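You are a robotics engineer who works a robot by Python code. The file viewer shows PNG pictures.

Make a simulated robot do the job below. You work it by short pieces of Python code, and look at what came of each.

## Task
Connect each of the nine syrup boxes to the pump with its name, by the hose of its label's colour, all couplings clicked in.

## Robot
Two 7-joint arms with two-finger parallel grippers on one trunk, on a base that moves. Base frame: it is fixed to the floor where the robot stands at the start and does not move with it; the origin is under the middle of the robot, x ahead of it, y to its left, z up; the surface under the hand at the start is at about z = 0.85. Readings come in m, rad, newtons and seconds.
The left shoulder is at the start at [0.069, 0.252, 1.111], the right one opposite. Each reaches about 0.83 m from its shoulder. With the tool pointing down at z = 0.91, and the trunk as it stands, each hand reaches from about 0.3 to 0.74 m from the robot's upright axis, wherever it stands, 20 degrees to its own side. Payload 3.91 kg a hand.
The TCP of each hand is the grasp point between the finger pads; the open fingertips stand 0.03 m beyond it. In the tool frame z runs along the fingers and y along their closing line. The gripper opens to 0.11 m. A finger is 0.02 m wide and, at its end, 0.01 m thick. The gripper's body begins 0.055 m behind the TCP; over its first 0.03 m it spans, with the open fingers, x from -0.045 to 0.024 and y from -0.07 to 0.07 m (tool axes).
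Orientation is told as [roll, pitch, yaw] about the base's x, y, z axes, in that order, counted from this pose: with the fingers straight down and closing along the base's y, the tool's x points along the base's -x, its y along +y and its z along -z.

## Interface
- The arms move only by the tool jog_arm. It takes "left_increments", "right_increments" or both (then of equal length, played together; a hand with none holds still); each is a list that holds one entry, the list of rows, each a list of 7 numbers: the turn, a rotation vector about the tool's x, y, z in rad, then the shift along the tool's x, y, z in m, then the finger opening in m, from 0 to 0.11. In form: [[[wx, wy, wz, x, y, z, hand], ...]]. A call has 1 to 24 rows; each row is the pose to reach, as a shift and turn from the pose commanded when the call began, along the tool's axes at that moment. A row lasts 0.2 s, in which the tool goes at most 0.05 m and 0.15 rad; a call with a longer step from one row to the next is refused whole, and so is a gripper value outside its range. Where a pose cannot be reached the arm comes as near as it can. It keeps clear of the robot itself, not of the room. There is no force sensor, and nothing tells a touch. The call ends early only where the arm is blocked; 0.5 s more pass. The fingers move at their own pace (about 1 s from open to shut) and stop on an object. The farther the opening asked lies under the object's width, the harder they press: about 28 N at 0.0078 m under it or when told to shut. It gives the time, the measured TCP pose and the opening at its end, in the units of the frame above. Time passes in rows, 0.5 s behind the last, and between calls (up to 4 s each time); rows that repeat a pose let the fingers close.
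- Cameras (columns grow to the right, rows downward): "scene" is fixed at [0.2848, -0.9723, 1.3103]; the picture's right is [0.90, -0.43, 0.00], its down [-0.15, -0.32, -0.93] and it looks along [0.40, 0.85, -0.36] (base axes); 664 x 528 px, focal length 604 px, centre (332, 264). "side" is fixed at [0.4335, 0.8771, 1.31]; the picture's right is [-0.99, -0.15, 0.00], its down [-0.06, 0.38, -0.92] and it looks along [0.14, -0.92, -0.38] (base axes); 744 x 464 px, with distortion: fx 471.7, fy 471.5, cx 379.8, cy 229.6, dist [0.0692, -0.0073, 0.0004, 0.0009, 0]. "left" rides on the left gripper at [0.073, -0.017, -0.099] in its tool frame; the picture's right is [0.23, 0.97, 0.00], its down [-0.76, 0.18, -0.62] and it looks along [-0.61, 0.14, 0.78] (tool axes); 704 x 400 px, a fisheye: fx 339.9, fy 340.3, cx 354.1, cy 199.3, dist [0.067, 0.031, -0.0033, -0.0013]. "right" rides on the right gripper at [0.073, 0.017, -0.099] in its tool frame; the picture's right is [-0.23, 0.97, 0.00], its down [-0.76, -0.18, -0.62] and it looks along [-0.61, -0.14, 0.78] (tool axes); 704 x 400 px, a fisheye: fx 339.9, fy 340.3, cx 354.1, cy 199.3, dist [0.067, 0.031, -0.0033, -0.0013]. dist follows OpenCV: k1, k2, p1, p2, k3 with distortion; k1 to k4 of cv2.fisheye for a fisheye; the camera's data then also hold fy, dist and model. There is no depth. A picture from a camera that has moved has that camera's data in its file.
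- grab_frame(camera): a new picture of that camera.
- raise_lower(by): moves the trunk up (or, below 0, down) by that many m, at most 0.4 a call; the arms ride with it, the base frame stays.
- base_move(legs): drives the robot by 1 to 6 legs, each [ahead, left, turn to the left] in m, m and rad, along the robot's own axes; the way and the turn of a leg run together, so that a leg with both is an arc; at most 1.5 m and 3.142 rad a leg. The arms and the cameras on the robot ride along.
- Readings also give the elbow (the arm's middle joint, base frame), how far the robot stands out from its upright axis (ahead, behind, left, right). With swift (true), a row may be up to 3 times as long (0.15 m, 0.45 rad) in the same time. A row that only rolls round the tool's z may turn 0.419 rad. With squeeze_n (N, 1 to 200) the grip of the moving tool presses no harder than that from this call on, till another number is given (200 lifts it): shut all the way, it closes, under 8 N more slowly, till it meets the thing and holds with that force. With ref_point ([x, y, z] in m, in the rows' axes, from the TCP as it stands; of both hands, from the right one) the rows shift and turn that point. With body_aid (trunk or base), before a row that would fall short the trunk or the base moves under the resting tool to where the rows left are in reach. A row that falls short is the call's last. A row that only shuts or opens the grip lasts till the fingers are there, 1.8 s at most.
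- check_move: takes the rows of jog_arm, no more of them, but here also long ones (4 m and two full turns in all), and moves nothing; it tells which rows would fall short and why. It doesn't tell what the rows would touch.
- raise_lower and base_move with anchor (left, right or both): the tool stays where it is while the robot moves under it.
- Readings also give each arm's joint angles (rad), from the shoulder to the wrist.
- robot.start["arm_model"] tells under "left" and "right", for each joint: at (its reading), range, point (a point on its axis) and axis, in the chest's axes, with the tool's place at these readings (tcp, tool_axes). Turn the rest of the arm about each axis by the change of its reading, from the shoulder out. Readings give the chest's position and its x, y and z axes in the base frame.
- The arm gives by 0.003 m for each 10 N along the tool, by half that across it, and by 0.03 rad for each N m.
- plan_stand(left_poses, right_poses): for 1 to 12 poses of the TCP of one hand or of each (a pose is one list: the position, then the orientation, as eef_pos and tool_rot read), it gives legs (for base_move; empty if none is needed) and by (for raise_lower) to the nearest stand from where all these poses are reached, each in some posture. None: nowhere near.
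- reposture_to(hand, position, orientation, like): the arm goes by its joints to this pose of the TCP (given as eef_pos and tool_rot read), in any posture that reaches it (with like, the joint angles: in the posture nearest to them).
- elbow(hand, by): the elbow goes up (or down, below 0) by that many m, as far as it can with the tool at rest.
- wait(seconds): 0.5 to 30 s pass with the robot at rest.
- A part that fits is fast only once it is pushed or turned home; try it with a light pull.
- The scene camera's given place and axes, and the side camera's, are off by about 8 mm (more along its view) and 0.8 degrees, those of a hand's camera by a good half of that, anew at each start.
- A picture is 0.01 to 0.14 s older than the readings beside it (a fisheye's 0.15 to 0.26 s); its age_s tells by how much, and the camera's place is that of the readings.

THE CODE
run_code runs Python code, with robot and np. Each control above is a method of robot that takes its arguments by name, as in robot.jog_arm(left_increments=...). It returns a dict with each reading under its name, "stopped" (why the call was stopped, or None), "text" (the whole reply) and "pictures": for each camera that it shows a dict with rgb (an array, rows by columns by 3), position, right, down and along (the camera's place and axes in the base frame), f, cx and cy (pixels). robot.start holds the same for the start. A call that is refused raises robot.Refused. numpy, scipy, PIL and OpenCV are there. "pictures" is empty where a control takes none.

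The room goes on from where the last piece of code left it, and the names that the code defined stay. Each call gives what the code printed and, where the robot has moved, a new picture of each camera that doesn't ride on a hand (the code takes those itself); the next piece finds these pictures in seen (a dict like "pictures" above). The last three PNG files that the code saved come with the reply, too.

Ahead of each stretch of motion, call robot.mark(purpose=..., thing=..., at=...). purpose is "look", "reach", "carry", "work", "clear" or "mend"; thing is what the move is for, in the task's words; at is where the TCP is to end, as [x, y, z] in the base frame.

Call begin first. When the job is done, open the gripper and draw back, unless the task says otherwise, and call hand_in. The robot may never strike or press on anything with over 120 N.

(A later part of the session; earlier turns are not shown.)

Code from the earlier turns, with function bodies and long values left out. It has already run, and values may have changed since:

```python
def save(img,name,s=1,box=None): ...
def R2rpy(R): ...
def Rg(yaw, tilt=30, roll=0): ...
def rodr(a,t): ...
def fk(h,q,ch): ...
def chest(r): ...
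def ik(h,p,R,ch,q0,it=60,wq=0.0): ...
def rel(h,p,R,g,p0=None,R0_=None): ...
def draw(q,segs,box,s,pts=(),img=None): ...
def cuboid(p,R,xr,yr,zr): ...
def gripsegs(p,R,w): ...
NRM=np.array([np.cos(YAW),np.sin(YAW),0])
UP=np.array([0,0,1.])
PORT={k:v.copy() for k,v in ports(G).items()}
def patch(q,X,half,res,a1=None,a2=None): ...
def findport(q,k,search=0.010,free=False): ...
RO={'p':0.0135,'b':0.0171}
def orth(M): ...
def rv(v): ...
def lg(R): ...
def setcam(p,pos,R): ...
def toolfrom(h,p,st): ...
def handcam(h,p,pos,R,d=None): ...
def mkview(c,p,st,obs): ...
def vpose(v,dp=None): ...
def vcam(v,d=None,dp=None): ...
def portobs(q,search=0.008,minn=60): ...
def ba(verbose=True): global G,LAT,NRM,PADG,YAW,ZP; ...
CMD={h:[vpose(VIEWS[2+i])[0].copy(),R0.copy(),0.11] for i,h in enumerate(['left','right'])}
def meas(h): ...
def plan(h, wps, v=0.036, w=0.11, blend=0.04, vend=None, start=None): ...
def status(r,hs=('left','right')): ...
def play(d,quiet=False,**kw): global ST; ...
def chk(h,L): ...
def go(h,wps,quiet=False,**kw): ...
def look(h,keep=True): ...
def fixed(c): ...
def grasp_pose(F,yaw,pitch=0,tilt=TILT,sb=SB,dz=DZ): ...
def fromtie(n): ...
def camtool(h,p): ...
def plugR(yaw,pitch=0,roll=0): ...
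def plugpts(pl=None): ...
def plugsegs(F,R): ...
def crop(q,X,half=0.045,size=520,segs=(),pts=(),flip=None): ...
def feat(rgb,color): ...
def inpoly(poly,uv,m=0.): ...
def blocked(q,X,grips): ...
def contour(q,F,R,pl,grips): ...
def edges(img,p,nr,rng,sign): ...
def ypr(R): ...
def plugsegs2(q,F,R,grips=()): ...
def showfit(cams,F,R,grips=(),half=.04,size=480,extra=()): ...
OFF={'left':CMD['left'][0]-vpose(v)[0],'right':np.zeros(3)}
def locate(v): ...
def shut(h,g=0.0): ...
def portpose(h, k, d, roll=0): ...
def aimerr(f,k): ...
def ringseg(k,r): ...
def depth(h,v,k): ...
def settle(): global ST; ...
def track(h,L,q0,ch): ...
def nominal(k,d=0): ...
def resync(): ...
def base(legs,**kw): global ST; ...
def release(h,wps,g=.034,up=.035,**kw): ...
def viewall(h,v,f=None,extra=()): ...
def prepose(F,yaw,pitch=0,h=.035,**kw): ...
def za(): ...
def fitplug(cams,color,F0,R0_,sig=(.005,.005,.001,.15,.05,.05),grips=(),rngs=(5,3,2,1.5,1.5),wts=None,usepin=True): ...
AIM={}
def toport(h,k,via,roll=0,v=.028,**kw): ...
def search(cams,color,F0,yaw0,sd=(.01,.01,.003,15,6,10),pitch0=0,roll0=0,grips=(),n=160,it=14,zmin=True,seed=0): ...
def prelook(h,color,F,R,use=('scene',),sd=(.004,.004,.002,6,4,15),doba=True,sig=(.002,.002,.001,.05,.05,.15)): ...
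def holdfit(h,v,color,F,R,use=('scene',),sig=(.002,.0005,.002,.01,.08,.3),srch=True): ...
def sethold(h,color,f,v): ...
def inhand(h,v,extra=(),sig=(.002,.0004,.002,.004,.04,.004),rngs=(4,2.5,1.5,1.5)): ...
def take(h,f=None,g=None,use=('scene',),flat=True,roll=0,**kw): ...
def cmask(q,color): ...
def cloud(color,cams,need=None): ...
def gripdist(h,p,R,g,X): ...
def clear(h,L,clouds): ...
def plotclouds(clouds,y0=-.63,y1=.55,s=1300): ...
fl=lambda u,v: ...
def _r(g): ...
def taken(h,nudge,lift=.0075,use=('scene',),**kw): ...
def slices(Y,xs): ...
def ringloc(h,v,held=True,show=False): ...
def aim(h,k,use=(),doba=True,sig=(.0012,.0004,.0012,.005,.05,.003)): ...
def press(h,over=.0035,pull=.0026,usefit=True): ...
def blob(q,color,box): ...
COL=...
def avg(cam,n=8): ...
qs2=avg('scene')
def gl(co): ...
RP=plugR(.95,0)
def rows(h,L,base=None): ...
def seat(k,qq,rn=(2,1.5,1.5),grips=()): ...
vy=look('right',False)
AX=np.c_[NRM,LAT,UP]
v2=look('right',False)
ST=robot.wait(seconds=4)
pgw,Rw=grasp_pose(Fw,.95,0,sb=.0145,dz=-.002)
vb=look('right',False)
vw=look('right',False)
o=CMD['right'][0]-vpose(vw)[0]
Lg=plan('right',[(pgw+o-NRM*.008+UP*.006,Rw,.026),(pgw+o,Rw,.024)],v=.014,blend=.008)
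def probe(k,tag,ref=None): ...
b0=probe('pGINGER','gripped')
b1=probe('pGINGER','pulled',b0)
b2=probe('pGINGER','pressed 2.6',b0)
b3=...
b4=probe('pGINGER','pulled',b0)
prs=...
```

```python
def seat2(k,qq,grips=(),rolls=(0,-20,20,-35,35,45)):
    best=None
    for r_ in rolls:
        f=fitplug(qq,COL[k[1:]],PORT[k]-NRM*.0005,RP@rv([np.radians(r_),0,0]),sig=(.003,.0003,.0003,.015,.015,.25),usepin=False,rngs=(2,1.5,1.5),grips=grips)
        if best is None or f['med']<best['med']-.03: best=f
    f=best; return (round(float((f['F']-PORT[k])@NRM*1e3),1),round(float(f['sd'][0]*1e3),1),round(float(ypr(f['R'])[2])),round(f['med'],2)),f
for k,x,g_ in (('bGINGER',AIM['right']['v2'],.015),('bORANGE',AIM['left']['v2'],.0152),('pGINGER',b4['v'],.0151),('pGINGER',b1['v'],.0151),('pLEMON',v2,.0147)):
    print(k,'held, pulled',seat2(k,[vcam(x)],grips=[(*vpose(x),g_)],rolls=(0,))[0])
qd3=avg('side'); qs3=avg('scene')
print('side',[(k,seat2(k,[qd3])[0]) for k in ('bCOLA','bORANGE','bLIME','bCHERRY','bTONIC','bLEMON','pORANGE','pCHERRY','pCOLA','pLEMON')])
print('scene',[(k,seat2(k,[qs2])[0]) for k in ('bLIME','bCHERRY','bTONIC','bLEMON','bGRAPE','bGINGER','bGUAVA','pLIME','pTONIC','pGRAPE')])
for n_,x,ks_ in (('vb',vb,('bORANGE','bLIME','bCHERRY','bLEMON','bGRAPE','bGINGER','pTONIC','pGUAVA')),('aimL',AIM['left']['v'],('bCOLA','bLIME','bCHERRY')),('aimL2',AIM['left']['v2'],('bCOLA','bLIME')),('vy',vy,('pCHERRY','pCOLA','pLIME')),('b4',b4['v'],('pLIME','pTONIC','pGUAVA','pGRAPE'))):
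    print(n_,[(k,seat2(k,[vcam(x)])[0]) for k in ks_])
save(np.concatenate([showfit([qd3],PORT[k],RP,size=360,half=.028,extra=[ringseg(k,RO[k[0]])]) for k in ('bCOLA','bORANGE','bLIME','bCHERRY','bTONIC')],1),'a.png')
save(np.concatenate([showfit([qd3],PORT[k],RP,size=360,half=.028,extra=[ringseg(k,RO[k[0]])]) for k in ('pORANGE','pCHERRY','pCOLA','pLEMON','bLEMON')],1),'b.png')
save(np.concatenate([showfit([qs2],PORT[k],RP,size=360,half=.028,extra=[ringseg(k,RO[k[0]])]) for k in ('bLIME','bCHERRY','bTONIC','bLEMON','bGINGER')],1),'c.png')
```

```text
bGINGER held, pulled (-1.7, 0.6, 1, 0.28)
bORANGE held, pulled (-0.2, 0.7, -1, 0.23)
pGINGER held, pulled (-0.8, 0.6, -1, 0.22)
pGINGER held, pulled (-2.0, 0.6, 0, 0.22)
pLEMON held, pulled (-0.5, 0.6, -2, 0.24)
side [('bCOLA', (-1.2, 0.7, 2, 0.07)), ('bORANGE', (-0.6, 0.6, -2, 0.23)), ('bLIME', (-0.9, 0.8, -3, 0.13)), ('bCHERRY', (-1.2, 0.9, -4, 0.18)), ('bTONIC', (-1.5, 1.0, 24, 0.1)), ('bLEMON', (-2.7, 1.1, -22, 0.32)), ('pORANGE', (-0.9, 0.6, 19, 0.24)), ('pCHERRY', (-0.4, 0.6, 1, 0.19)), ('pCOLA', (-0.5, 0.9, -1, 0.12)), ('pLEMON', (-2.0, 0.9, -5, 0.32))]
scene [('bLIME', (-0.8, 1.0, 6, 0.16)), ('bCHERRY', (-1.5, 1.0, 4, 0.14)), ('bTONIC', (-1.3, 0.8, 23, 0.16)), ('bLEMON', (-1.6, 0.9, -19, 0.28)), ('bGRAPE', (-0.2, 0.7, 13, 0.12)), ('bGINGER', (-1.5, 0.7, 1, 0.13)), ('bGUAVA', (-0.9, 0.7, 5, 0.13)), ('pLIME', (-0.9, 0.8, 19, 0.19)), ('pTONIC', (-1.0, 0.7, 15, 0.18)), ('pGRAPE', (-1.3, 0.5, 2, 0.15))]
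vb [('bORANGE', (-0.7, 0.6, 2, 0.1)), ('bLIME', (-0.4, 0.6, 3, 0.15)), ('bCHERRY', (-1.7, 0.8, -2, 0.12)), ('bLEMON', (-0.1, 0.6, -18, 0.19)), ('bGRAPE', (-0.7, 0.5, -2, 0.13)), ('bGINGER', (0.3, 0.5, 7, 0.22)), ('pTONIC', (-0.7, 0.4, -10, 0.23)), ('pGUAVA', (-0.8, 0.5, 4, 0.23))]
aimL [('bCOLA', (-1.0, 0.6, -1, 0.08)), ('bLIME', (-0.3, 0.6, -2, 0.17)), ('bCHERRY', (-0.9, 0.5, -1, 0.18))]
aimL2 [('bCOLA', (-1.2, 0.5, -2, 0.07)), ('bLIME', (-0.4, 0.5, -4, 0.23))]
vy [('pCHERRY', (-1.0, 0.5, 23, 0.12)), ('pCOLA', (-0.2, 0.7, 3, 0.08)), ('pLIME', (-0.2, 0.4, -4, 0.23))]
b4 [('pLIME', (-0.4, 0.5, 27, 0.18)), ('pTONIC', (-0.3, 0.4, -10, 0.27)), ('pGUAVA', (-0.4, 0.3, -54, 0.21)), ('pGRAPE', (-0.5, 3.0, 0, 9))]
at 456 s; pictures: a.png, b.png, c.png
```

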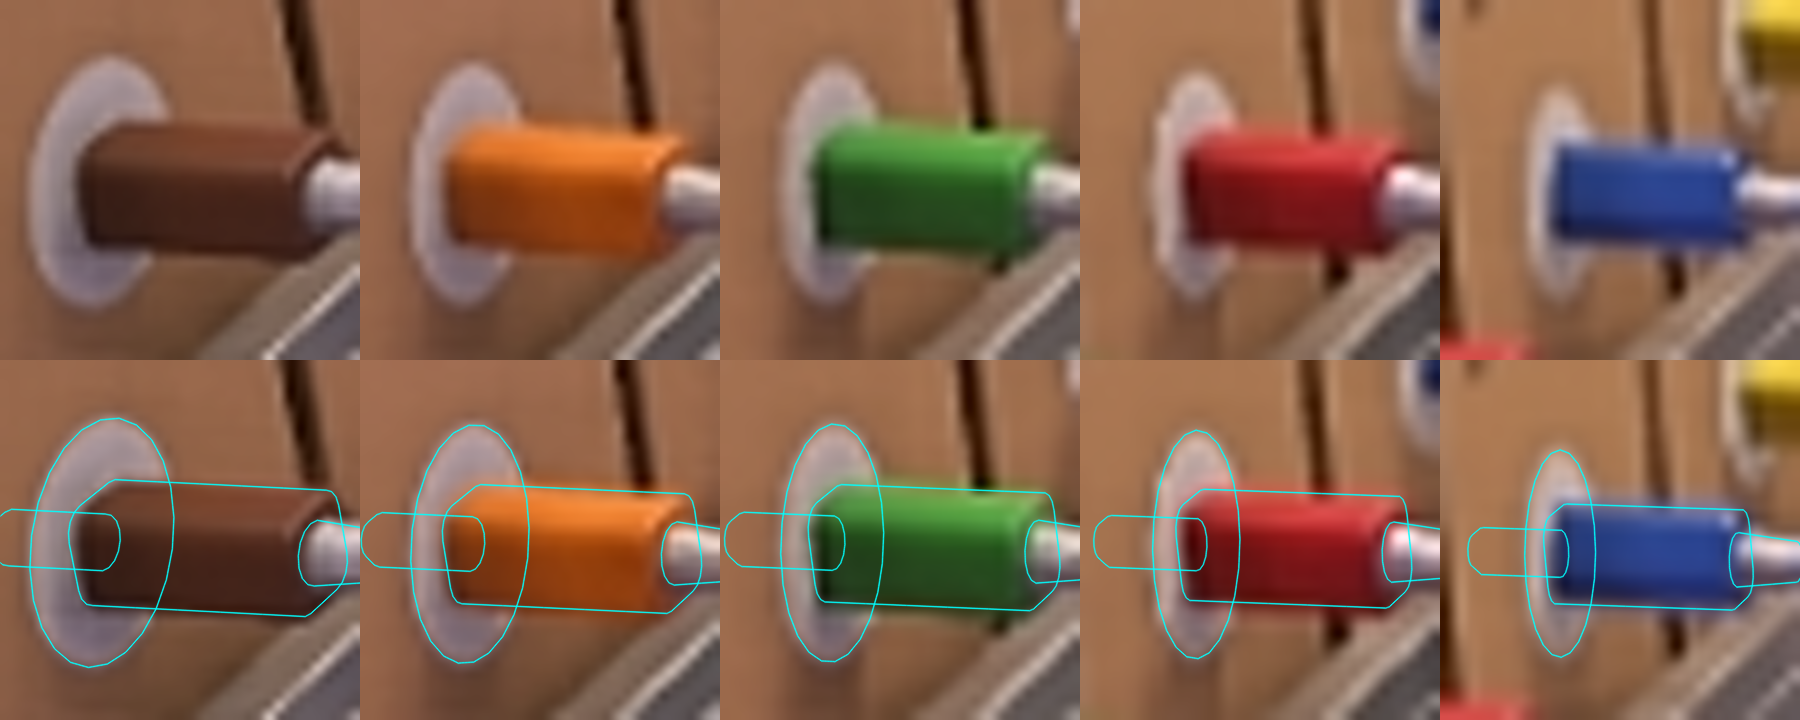

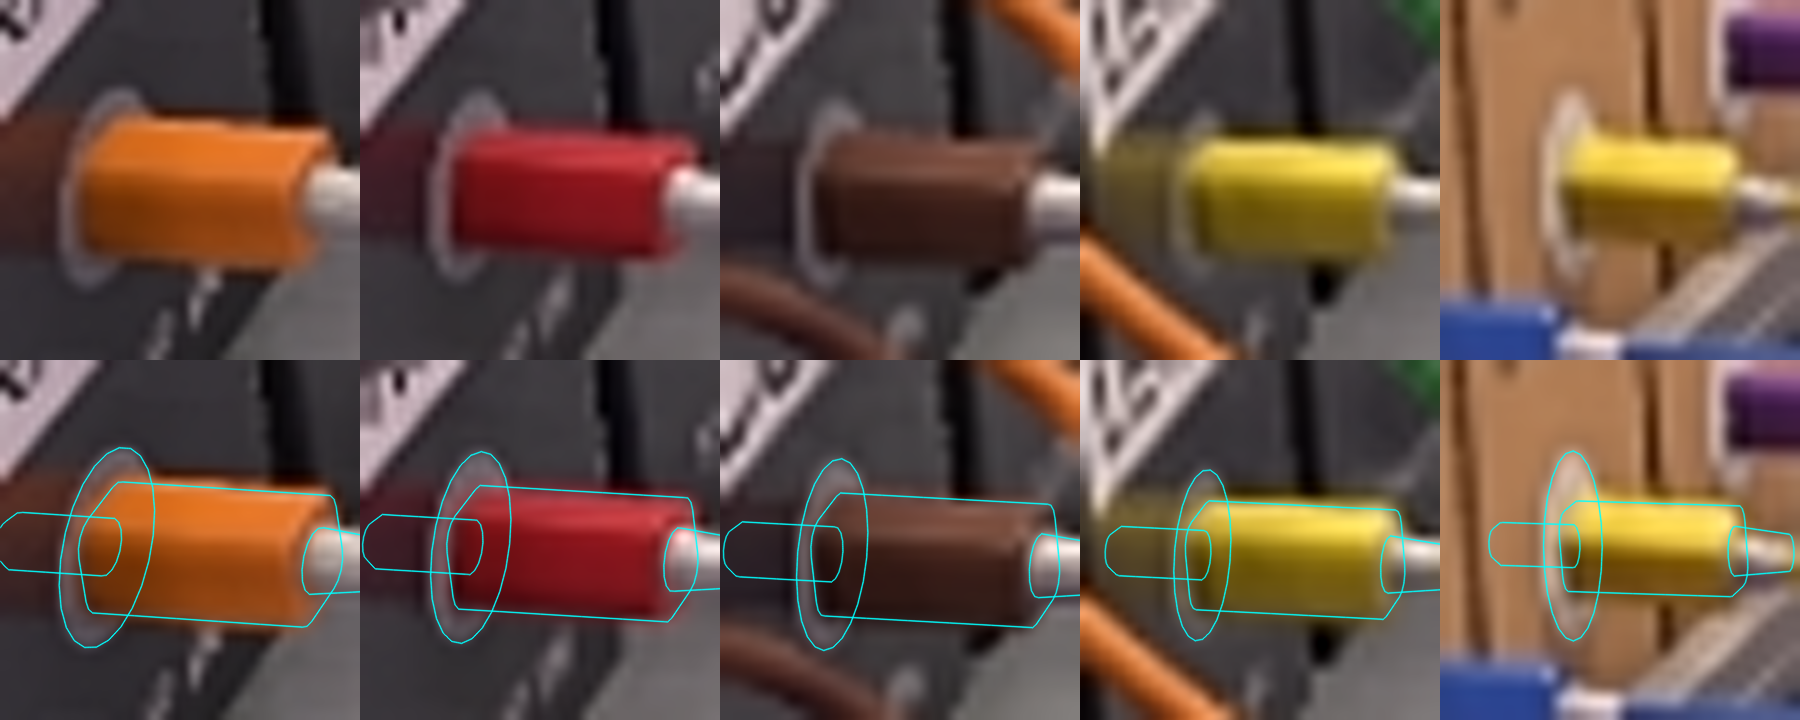

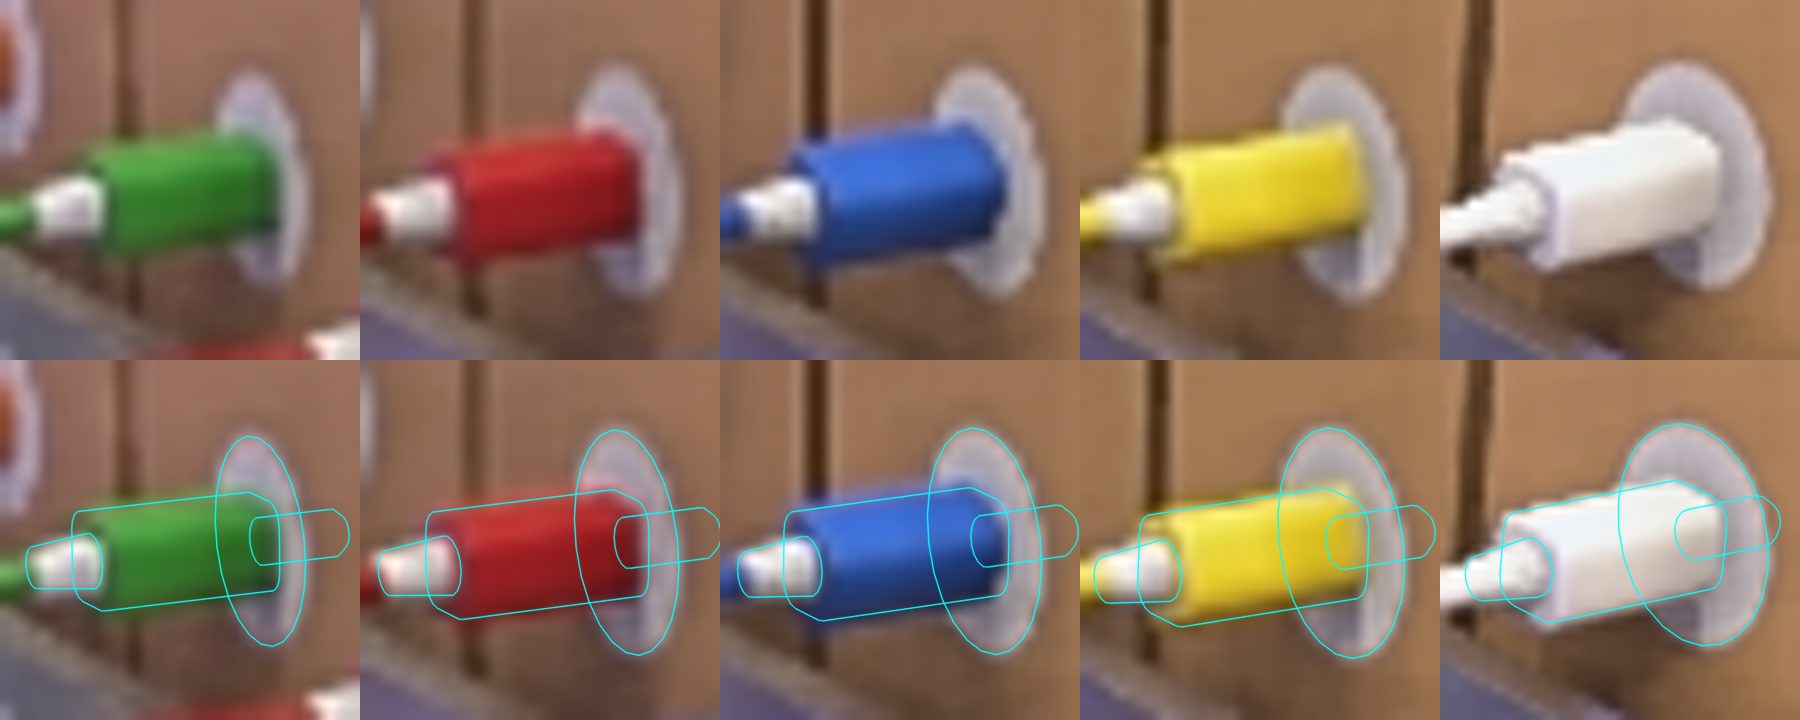

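```python
def gp(k,roll=0,gap=.001):
    F=PORT[k]-NRM*gap; pg,R=grasp_pose(F,.95,0,sb=.0145,dz=-.002)
    if roll: Rr=rv(NRM*np.radians(roll)); pg=F+Rr@(pg-F); R=Rr@R
    return pg,R
robot.mark(purpose='mend',thing='white coupling at the GINGER box, which stands proud: grip it to press it home',at=gp('bGINGER')[0].tolist())
p_,R_,_=CMD['right']
Lr=[(p_,R_,.028)]+plan('right',[(p_-NRM*.025+UP*.02,R_,.028),(np.array([.655,-.175,.99]),R_,.028),(np.array([.665,-.185,1.06]),R_,.028),(np.array([.705,-.205,1.075]),R_,.028)],start=(p_,R_,.028),v=.028,blend=.03)
print(chk('right',Lr)); play({'right':Lr}); settle()
vc=look('right',False); locate(vc); ringloc('right',vc,held=False); qc=vcam(vc)
gr=[(*vpose(vc),ST['right_grip_width'])]
kk=['bCHERRY','bTONIC','bLEMON','bGRAPE','bGINGER','bGUAVA','pGINGER','pTONIC','pGUAVA','pGRAPE']; FF={}
for k in kk:
    s_,FF[k]=seat2(k,[qc],grips=gr); print(k,s_)
save(qc['rgb'][::-1,::-1],'a.png',2)
save(np.concatenate([showfit([qc],PORT[k],FF[k]['R'],size=360,half=.028,extra=[ringseg(k,RO[k[0]])]) for k in ('bCHERRY','bTONIC','bGRAPE','bGINGER','bGUAVA')],1),'b.png')
```

```text
every row is in reach
right at [ 0.704  -0.2039  1.0787] rot [ -0.1 -30.    1.1] err mm [-1.   1.1  3.7] deg [-0.05  0.03  0.17] grip 0.0277 elbow [ 0.38 -0.4   1.2 ] q [ 2.46  0.76 -1.71  1.55  1.47 -1.33  0.8 ]
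rings [('bTONIC', 37), ('pGINGER', 26), ('bLEMON', 16), ('pTONIC', 32), ('bGRAPE', 5), ('bGINGER', 36)] tip moved [-0.45 -0.04  0.46] bias 0.06 med 0.09
bCHERRY (-1.4, 0.6, -5, 0.08)
bTONIC (-0.9, 0.5, 28, 0.11)
bLEMON (-1.0, 0.9, -23, 0.12)
bGRAPE (0.2, 0.9, -4, 0.18)
bGINGER (-1.2, 0.5, -3, 0.2)
bGUAVA (-0.5, 0.5, 2, 0.21)
pGINGER (-0.4, 0.6, 0, 0.06)
pTONIC (-0.4, 0.4, 3, 0.17)
pGUAVA (-0.5, 0.5, -14, 0.24)
pGRAPE (-0.7, 0.4, -3, 0.21)
at 460 s; pictures: scene, side, a.png, b.png
```

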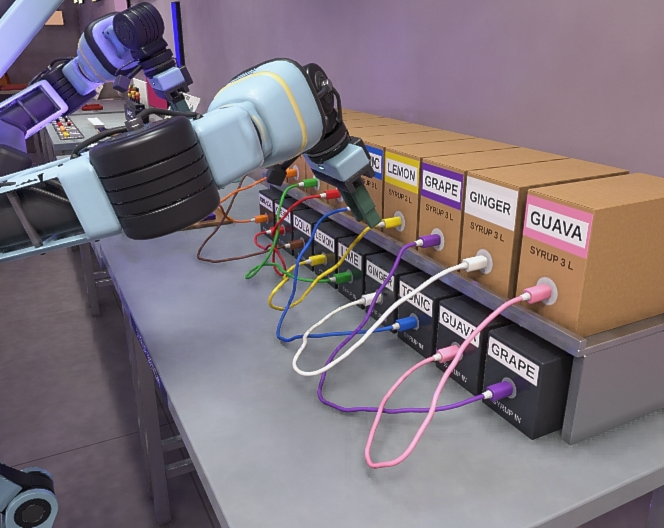

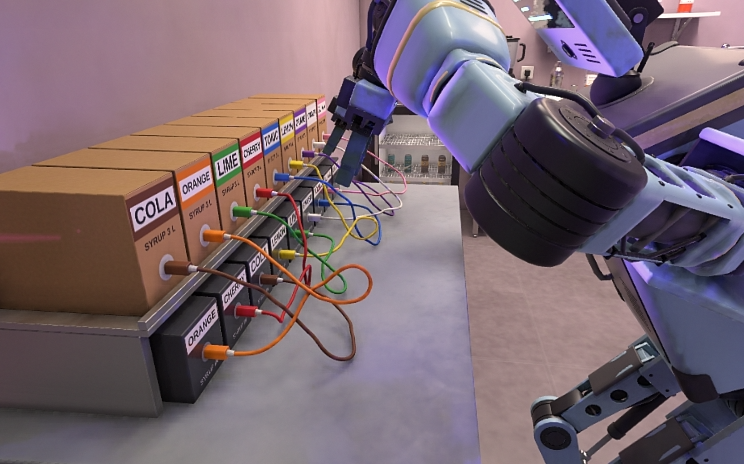

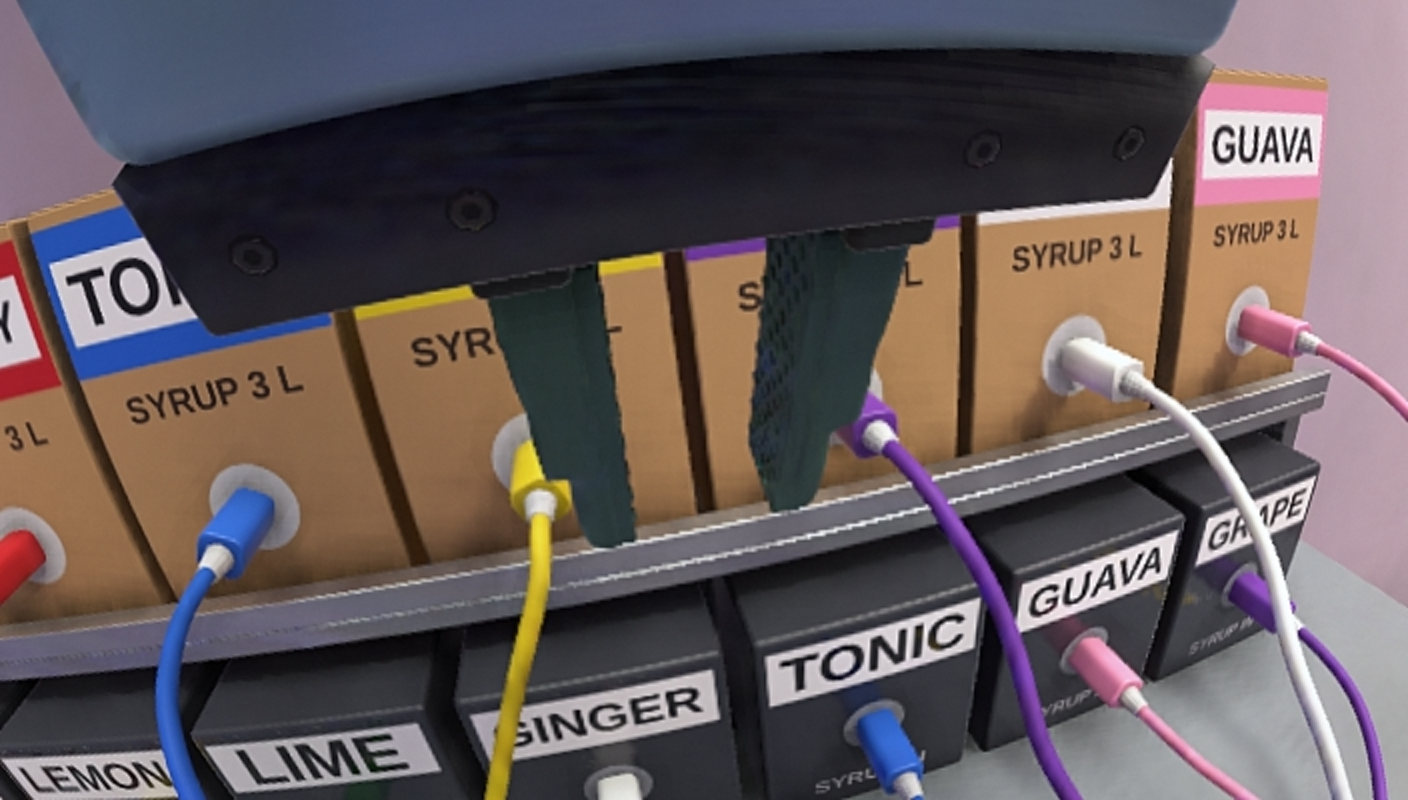

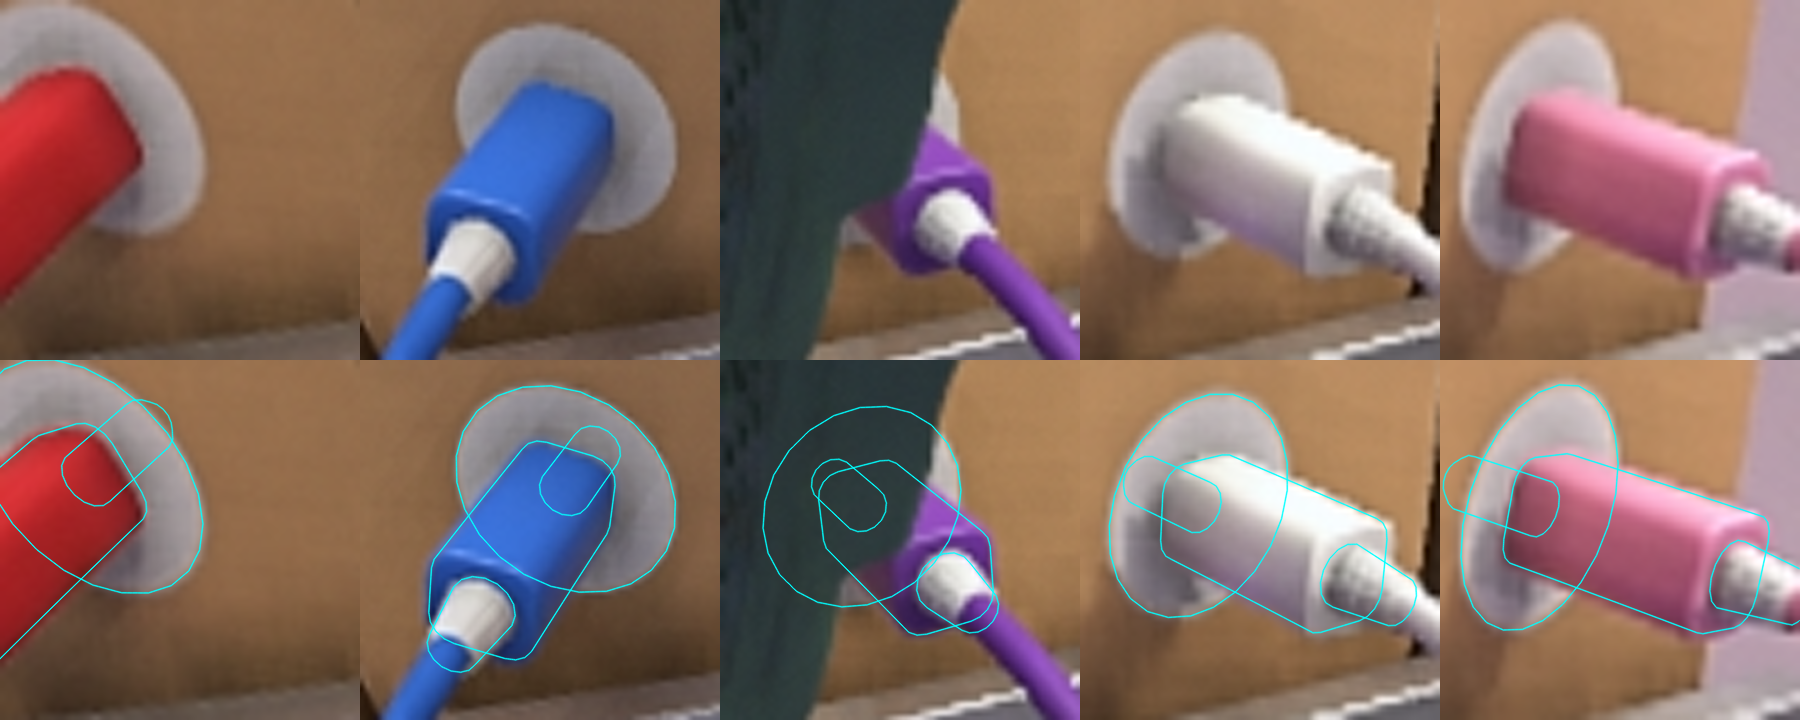

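```python
def probe(h,k,tag,ref=None,held=True,roll=0):
    v=look(h,False); locate(v); ringloc(h,v,held=held); m=meas(h)[0]
    s_,f_=seat2(k,[vcam(v)],grips=[(*vpose(v),ST[h+'_grip_width'])],rolls=(roll,)); d=dict(v=v,m=m,f=f_,c=CMD[h][0].copy())
    print(tag,k,s_,'' if not ref else ('cmd',((d['c']-ref['c'])@AX*1e3).round(1),'hand by rings',((vpose(v)[0]-vpose(ref['v'])[0])@AX*1e3).round(1)))
    return d
def where(k): return '%s coupling at the %s %s'%(COL[k[1:]],k[1:],'pump' if k[0]=='p' else 'box')
def approach(h,k,via,roll=0,let=False):
    pg,R=gp(k,roll); o=np.array(OFF[h]); pre=pg+R@Rg(.95).T@UP*.016-NRM*.022+o
    p_,R_,g_=CMD[h]; W=[(np.array(x[0]),R if x[1] is None else x[1],.028) for x in via]+[(pre,R,.028)]
    L=[(p_,R_,.028)]+plan(h,[(p_-NRM*.02-R_[:,2]*.024,R_,.028)]+W,start=(p_,R_,.028),v=.03,blend=.03) if let else plan(h,W,v=.03,blend=.03)
    t=chk(h,L+[(pg+o+NRM*.007,R,.028)])
    if 'short' in t: print(t); raise RuntimeError('unreachable')
    robot.mark(purpose='mend',thing=where(k)+', which stands proud: grip it to press it home',at=pg.tolist())
    play({h:L}); settle(); a=probe(h,k,'before',held=False,roll=roll); save(vcam(a['v'])['rgb'][::-1,::-1],'a.png',2); return a
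def rehome(h,k,a,roll=0,push=.006):
    pg,R=gp(k,roll); o=CMD[h][0]-vpose(a['v'])[0]; OFF[h]=o
    L=plan(h,[(pg+o+(CMD[h][0]-o-pg)*.35,R,.026),(pg+o,R,.024)],v=.014,blend=.008)
    play({h:L+[(L[-1][0],L[-1][1],0.)]}); settle(); b0=probe(h,k,'gripped',roll=roll)
    if not .013<ST[h+'_grip_width']<.018: print('ODD GRIP'); return [b0]
    robot.mark(purpose='work',thing='press the '+where(k)+' fully home and try it with a light pull',at=(b0['m']+NRM*.001).tolist())
    play({h:plan(h,[(b0['c']+NRM*push,None,0)],v=.004)},quiet=True); settle(); b1=probe(h,k,'pressed',b0,roll=roll)
    play({h:plan(h,[(b0['c']-NRM*.0016,None,0)],v=.005)},quiet=True); settle(); b2=probe(h,k,'pulled',b0,roll=roll)
    save(np.concatenate([showfit([vcam(b['v'])],PORT[k],b['f']['R'],size=400,half=.028,extra=[ringseg(k,RO[k[0]])]) for b in (b0,b1,b2)],1),'b.png')
    return [b0,b1,b2]
OFF={'right':CMD['right'][0]-vpose(vc)[0],'left':np.array([.001,.001,.001])}; print(OFF)
aC=approach('right','bCHERRY',[((.70,-.08,1.09),None),((.705,.04,1.085),None)])
```

```text
{'right': array([ 0.0019, -0.0007, -0.0034]), 'left': array([0.001, 0.001, 0.001])}
right at [0.7435 0.0488 1.0703] rot [ -0.1 -30.    1.1] err mm [-1.5  1.1  3.2] deg [-0.1  -0.02  0.14] grip 0.0277 elbow [ 0.45 -0.18  1.2 ] q [ 2.4   0.06 -1.7   1.01  1.47 -1.34  0.96]
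rings [('bORANGE', 25), ('bLIME', 37), ('bCHERRY', 25), ('pLIME', 29), ('bTONIC', 37), ('bLEMON', 37)] tip moved [-0.37  0.35 -0.14] bias 0.03 med 0.12
before bCHERRY (-0.8, 0.6, 0, 0.14)
at 463 s; pictures: scene, side, a.png
```

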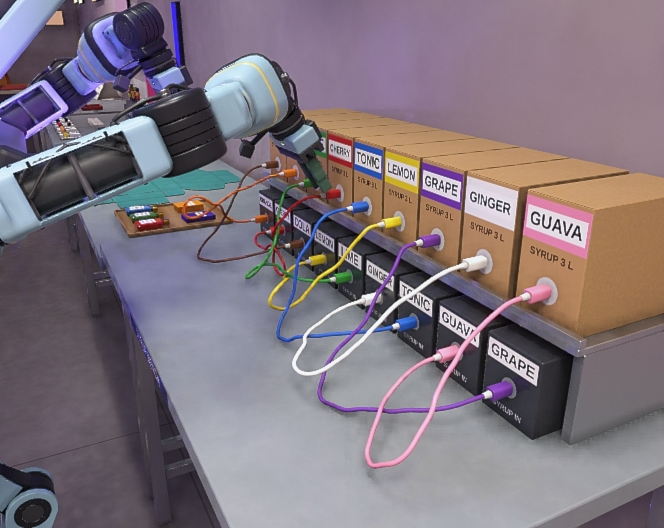

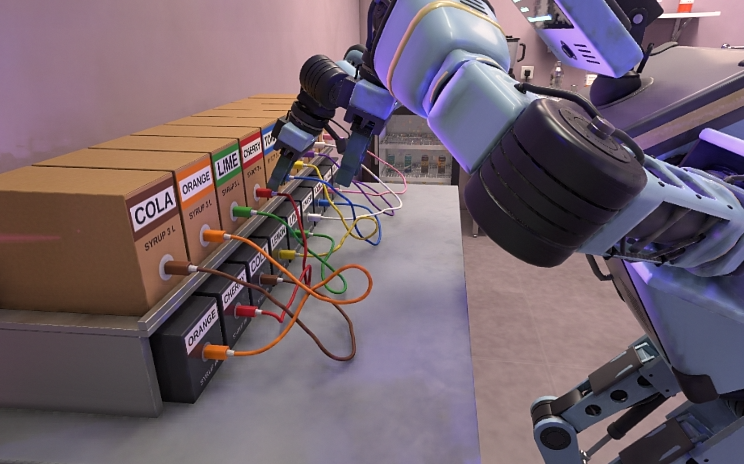

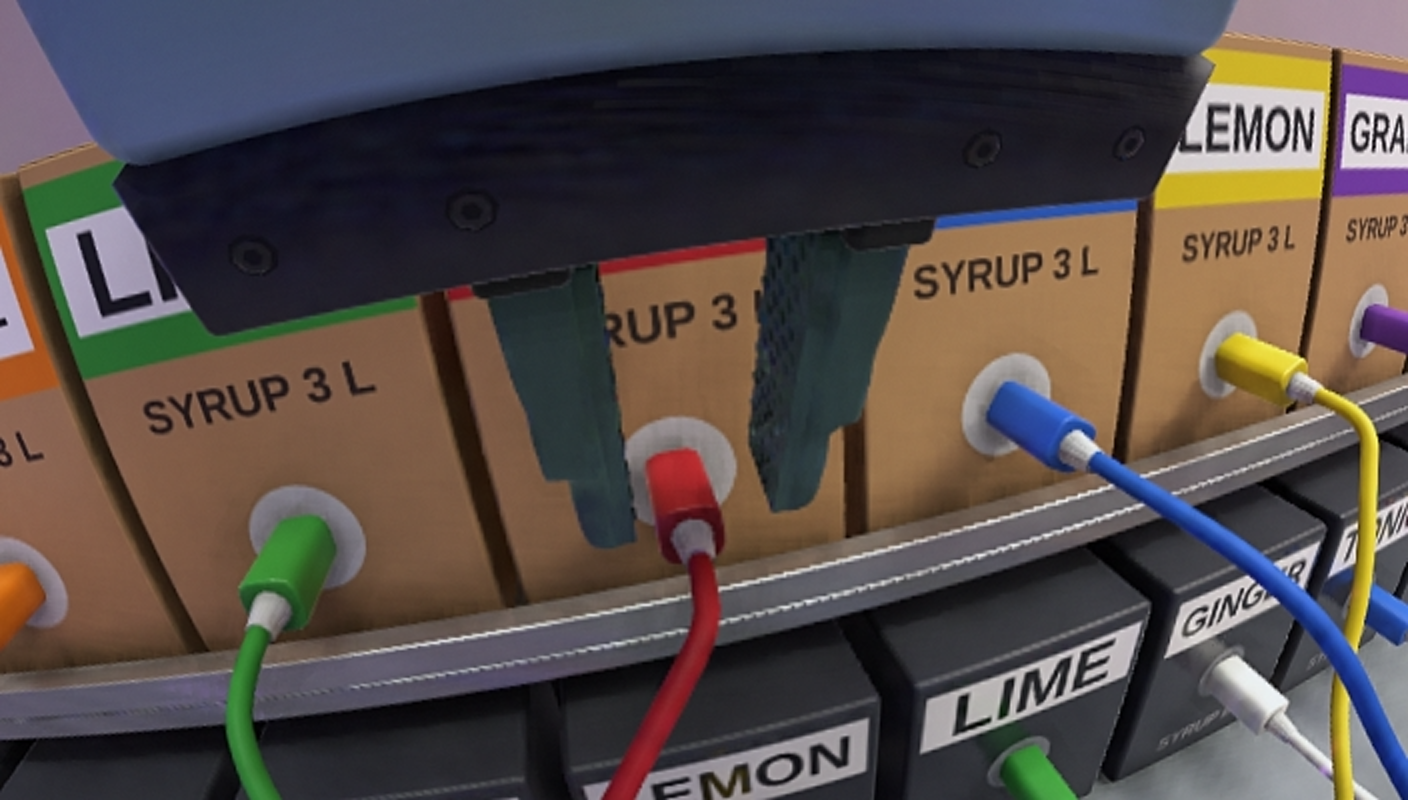

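```python
BC=rehome('right','bCHERRY',aC)
for x in [aC]+BC:
    print([(k,seat2(k,[vcam(x['v'])],rolls=(r_,))[0]) for k,r_ in (('bORANGE',0),('bLIME',0),('bTONIC',25),('bLEMON',-20),('pGINGER',0))])
x=BC[0]['v']
save(np.concatenate([showfit([vcam(x)],PORT[k],RP@rv([np.radians(r_),0,0]),size=450,half=.028,extra=[ringseg(k,RO[k[0]])]) for k,r_ in (('bLIME',0),('bTONIC',26),('bLEMON',-20))],1),'c.png')
```

```text
right at [0.7644 0.0488 1.0553] rot [  0. -30.   1.] err mm [-1.3  0.8  3.5] deg [ 0.   -0.02  0.02] grip 0.015 elbow [ 0.45 -0.17  1.19] q [ 2.35  0.01 -1.7   0.88  1.45 -1.31  0.89]
rings [('bLIME', 37), ('bCHERRY', 7), ('pLIME', 22), ('bTONIC', 37), ('bLEMON', 37)] tip moved [ 0.26  0.32 -0.84] bias 0.02 med 0.09
gripped bCHERRY (-0.9, 0.6, 0, 0.21) 
rings [('bLIME', 36), ('bCHERRY', 7), ('pLIME', 19), ('bTONIC', 37), ('bLEMON', 38)] tip moved [-0.82 -0.25 -0.78] bias -0.00 med 0.09
pressed bCHERRY (0.3, 0.6, 0, 0.17) ('cmd', array([ 6., -0.,  0.]), 'hand by rings', array([1.1, 0.2, 0.5]))
rings [('bLIME', 37), ('bCHERRY', 7), ('pLIME', 20), ('bTONIC', 37), ('bLEMON', 37)] tip moved [ 0.1  -0.28 -0.36] bias 0.05 med 0.08
pulled bCHERRY (-0.5, 0.6, -1, 0.21) ('cmd', array([-1.6, -0. ,  0. ]), 'hand by rings', array([ 0.5,  0.2, -0.3]))
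[('bORANGE', (-0.5, 0.5, 1, 0.07)), ('bLIME', (-0.4, 0.5, 1, 0.15)), ('bTONIC', (-1.2, 0.4, 26, 0.21)), ('bLEMON', (-0.6, 0.3, -24, 0.19)), ('pGINGER', (-0.8, 0.4, 1, 0.18))]
[('bORANGE', (-0.5, 3.0, 0, 9)), ('bLIME', (-0.3, 0.4, 2, 0.21)), ('bTONIC', (-1.3, 0.4, 25, 0.22)), ('bLEMON', (-0.2, 0.3, -19, 0.21)), ('pGINGER', (-0.8, 0.3, -2, 0.16))]
[('bORANGE', (-0.5, 3.0, 0, 9)), ('bLIME', (-0.4, 0.4, 2, 0.19)), ('bTONIC', (-1.3, 0.4, 25, 0.21)), ('bLEMON', (-0.4, 0.3, -21, 0.26)), ('pGINGER', (-0.6, 0.3, -2, 0.13))]
[('bORANGE', (-0.5, 3.0, 0, 9)), ('bLIME', (-0.4, 0.4, 2, 0.18)), ('bTONIC', (-1.2, 0.4, 24, 0.19)), ('bLEMON', (-0.3, 0.3, -20, 0.19)), ('pGINGER', (-0.7, 0.3, -3, 0.14))]
at 468 s; pictures: scene, side, b.png, c.png
```

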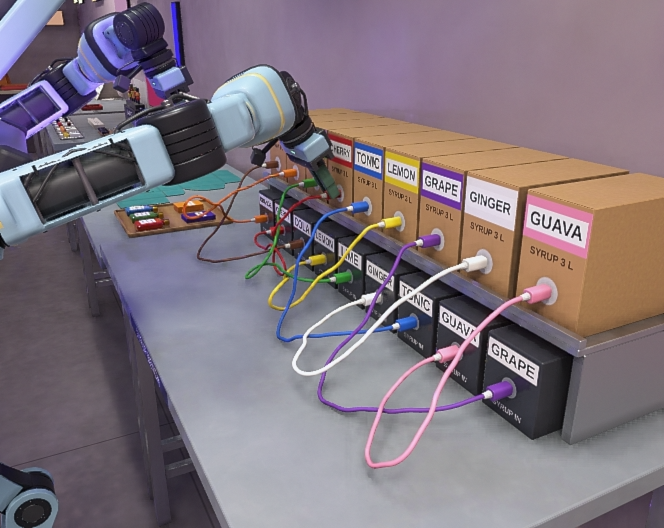

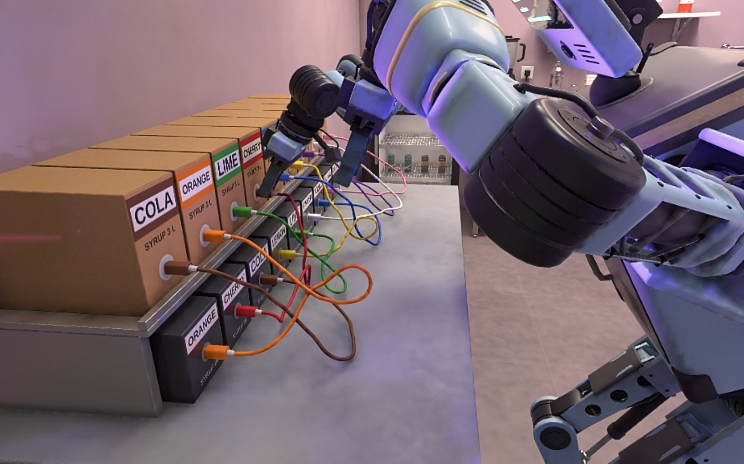

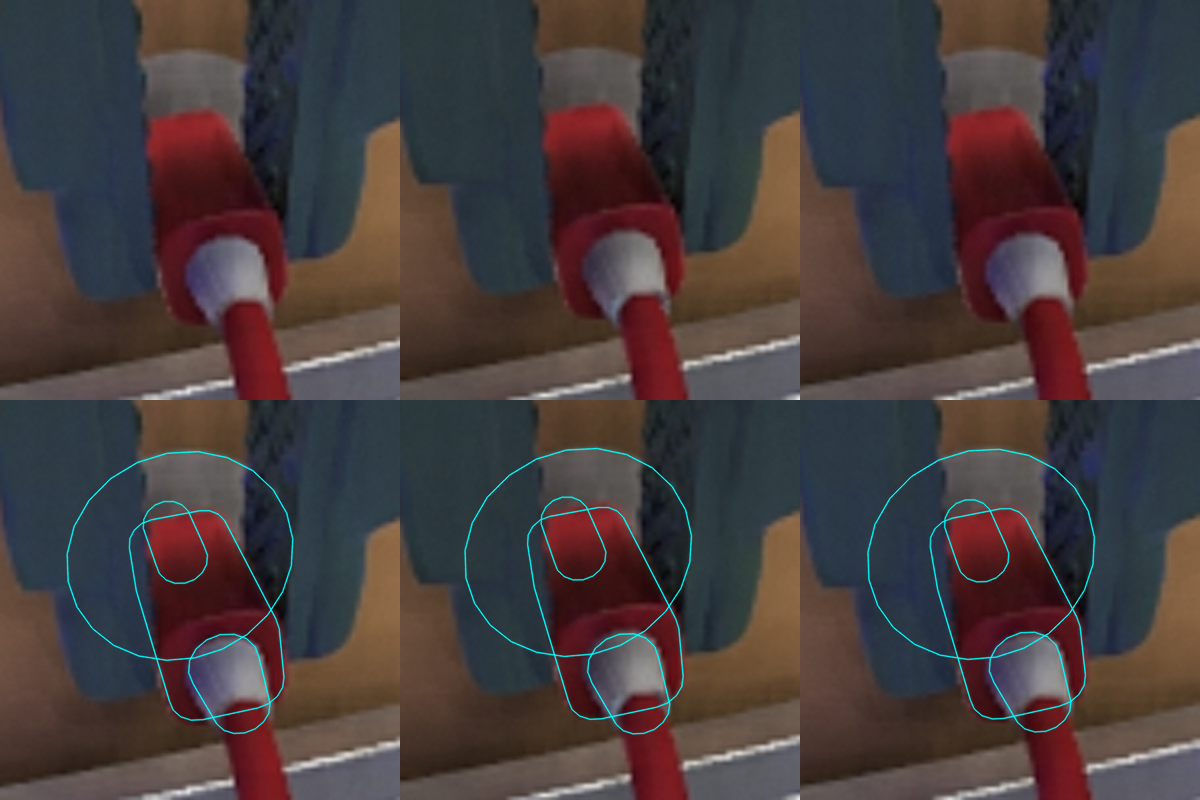

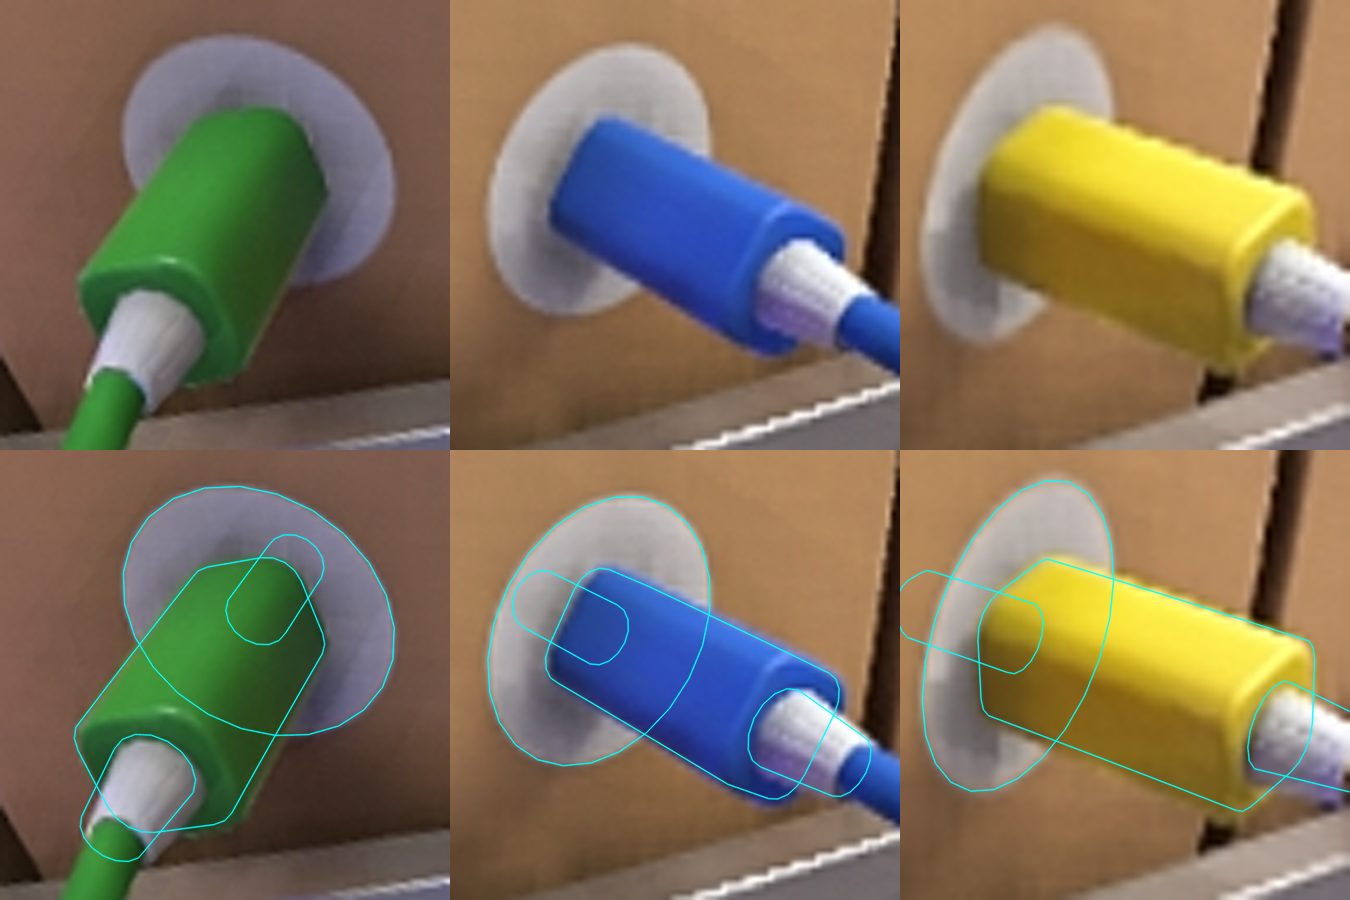

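```python
aT=approach('right','bTONIC',[((.728,-.02,1.088),None)],roll=22,let=True)
print('act-cmd',((vpose(aT['v'])[0]-CMD['right'][0])*1e3).round(1))
```

```text
right at [ 0.7446 -0.0721  1.0662] rot [ 24.9 -27.9 -11.3] err mm [-1.   1.5  1.3] deg [-0.18 -0.25 -0.1 ] grip 0.0277 elbow [ 0.43 -0.34  1.17] q [ 2.29  0.54 -1.55  1.36  1.55 -1.1   0.95]
rings [('bLIME', 37), ('bCHERRY', 36), ('pLIME', 8), ('bTONIC', 27), ('pGINGER', 31), ('bLEMON', 28)] tip moved [-1.11 -0.2   0.41] bias -0.00 med 0.12
before bTONIC (-0.9, 0.6, 29, 0.18) 
act-cmd [-1.8  1.8  2.3]
at 471 s; pictures: scene, side, a.png
```

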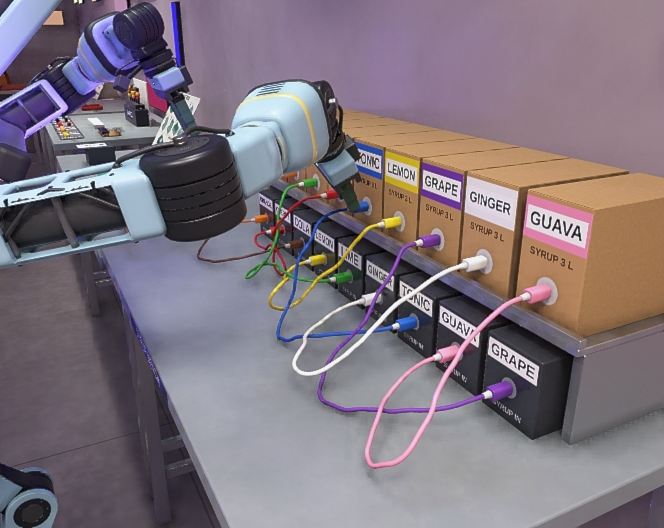

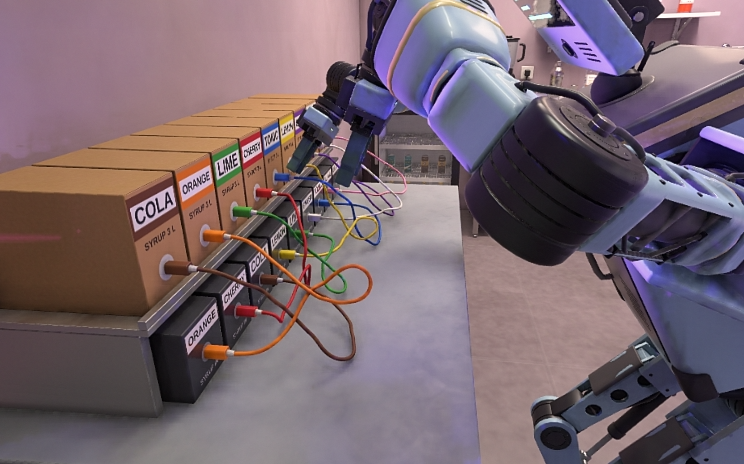

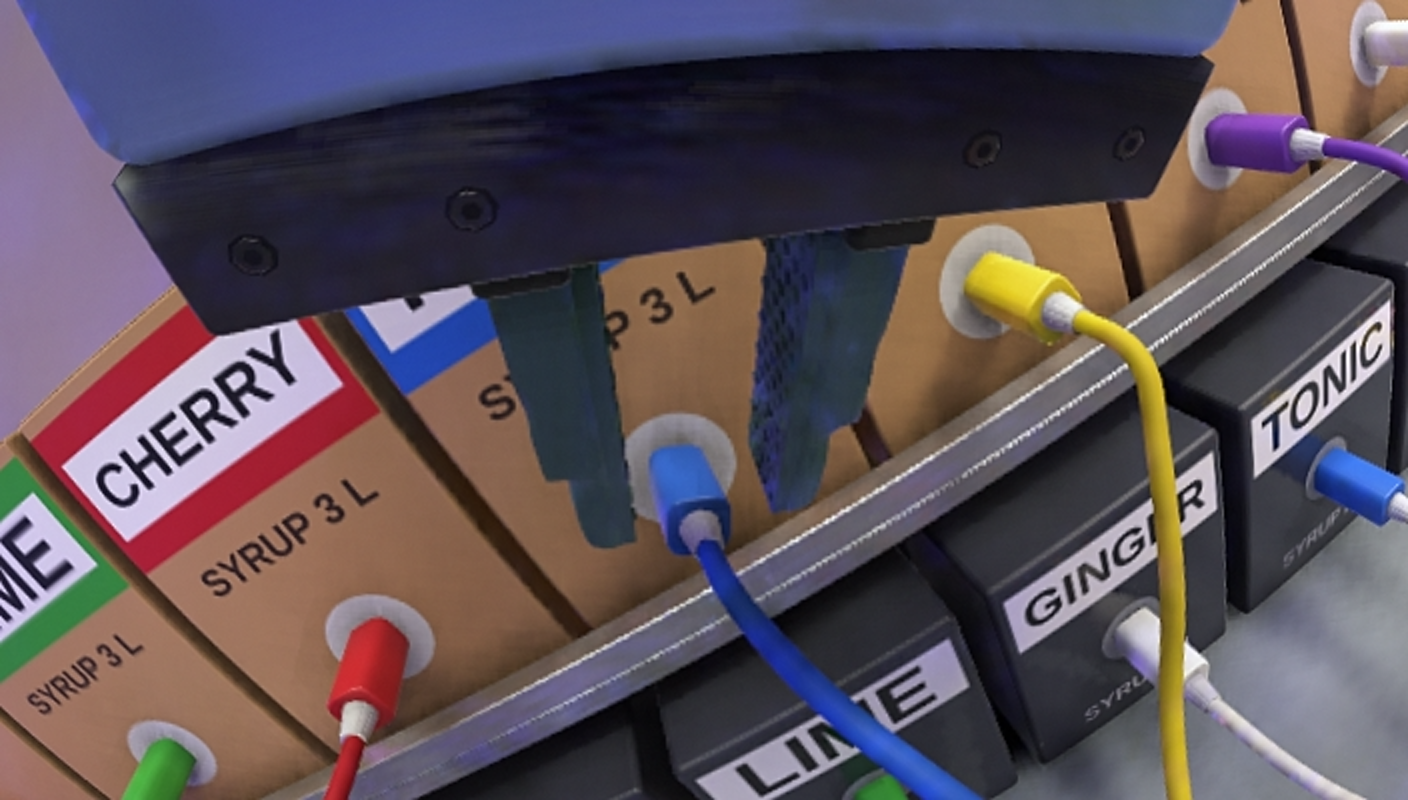

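```python
print([(k,seat2(k,[vcam(aT['v'])],rolls=(r_,))[0]) for k,r_ in (('bCHERRY',0),('bLEMON',-20),('bGRAPE',0),('pTONIC',0))])
BT=rehome('right','bTONIC',aT,roll=24)
```

```text
[('bCHERRY', (-0.6, 0.4, 0, 0.14)), ('bLEMON', (-0.3, 0.5, -20, 0.24)), ('bGRAPE', (-0.5, 0.3, -2, 0.18)), ('pTONIC', (-0.9, 0.3, 2, 0.17))]
right at [ 0.7672 -0.0667  1.0519] rot [ 27.  -27.4 -12.3] err mm [-1.4  2.4  1.7] deg [-0.19 -0.16 -0.13] grip 0.0151 elbow [ 0.43 -0.33  1.16] q [ 2.25  0.49 -1.55  1.24  1.58 -1.06  0.88]
rings [('bLIME', 24), ('bCHERRY', 37), ('bTONIC', 7), ('pGINGER', 33), ('bLEMON', 17), ('bGRAPE', 7)] tip moved [-1.07  0.23  0.41] bias -0.01 med 0.10
gripped bTONIC (-0.9, 0.6, 28, 0.26) 
rings [('bLIME', 25), ('bCHERRY', 37), ('bTONIC', 7), ('pGINGER', 32), ('bLEMON', 17), ('bGRAPE', 8)] tip moved [-0.39  0.86  0.09] bias 0.01 med 0.10
pressed bTONIC (0.7, 0.6, 28, 0.22) ('cmd', array([ 6., -0.,  0.]), 'hand by rings', array([ 1.6, -0.3,  0.6]))
rings [('bLIME', 24), ('bCHERRY', 37), ('bTONIC', 7), ('pGINGER', 32), ('bLEMON', 17), ('bGRAPE', 9)] tip moved [-0.35 -0.05 -0.24] bias -0.00 med 0.10
pulled bTONIC (0.2, 0.6, 28, 0.24) ('cmd', array([-1.6, -0. ,  0. ]), 'hand by rings', array([ 1.2, -0.2,  0.1]))
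at 476 s; pictures: scene, side, b.png
```

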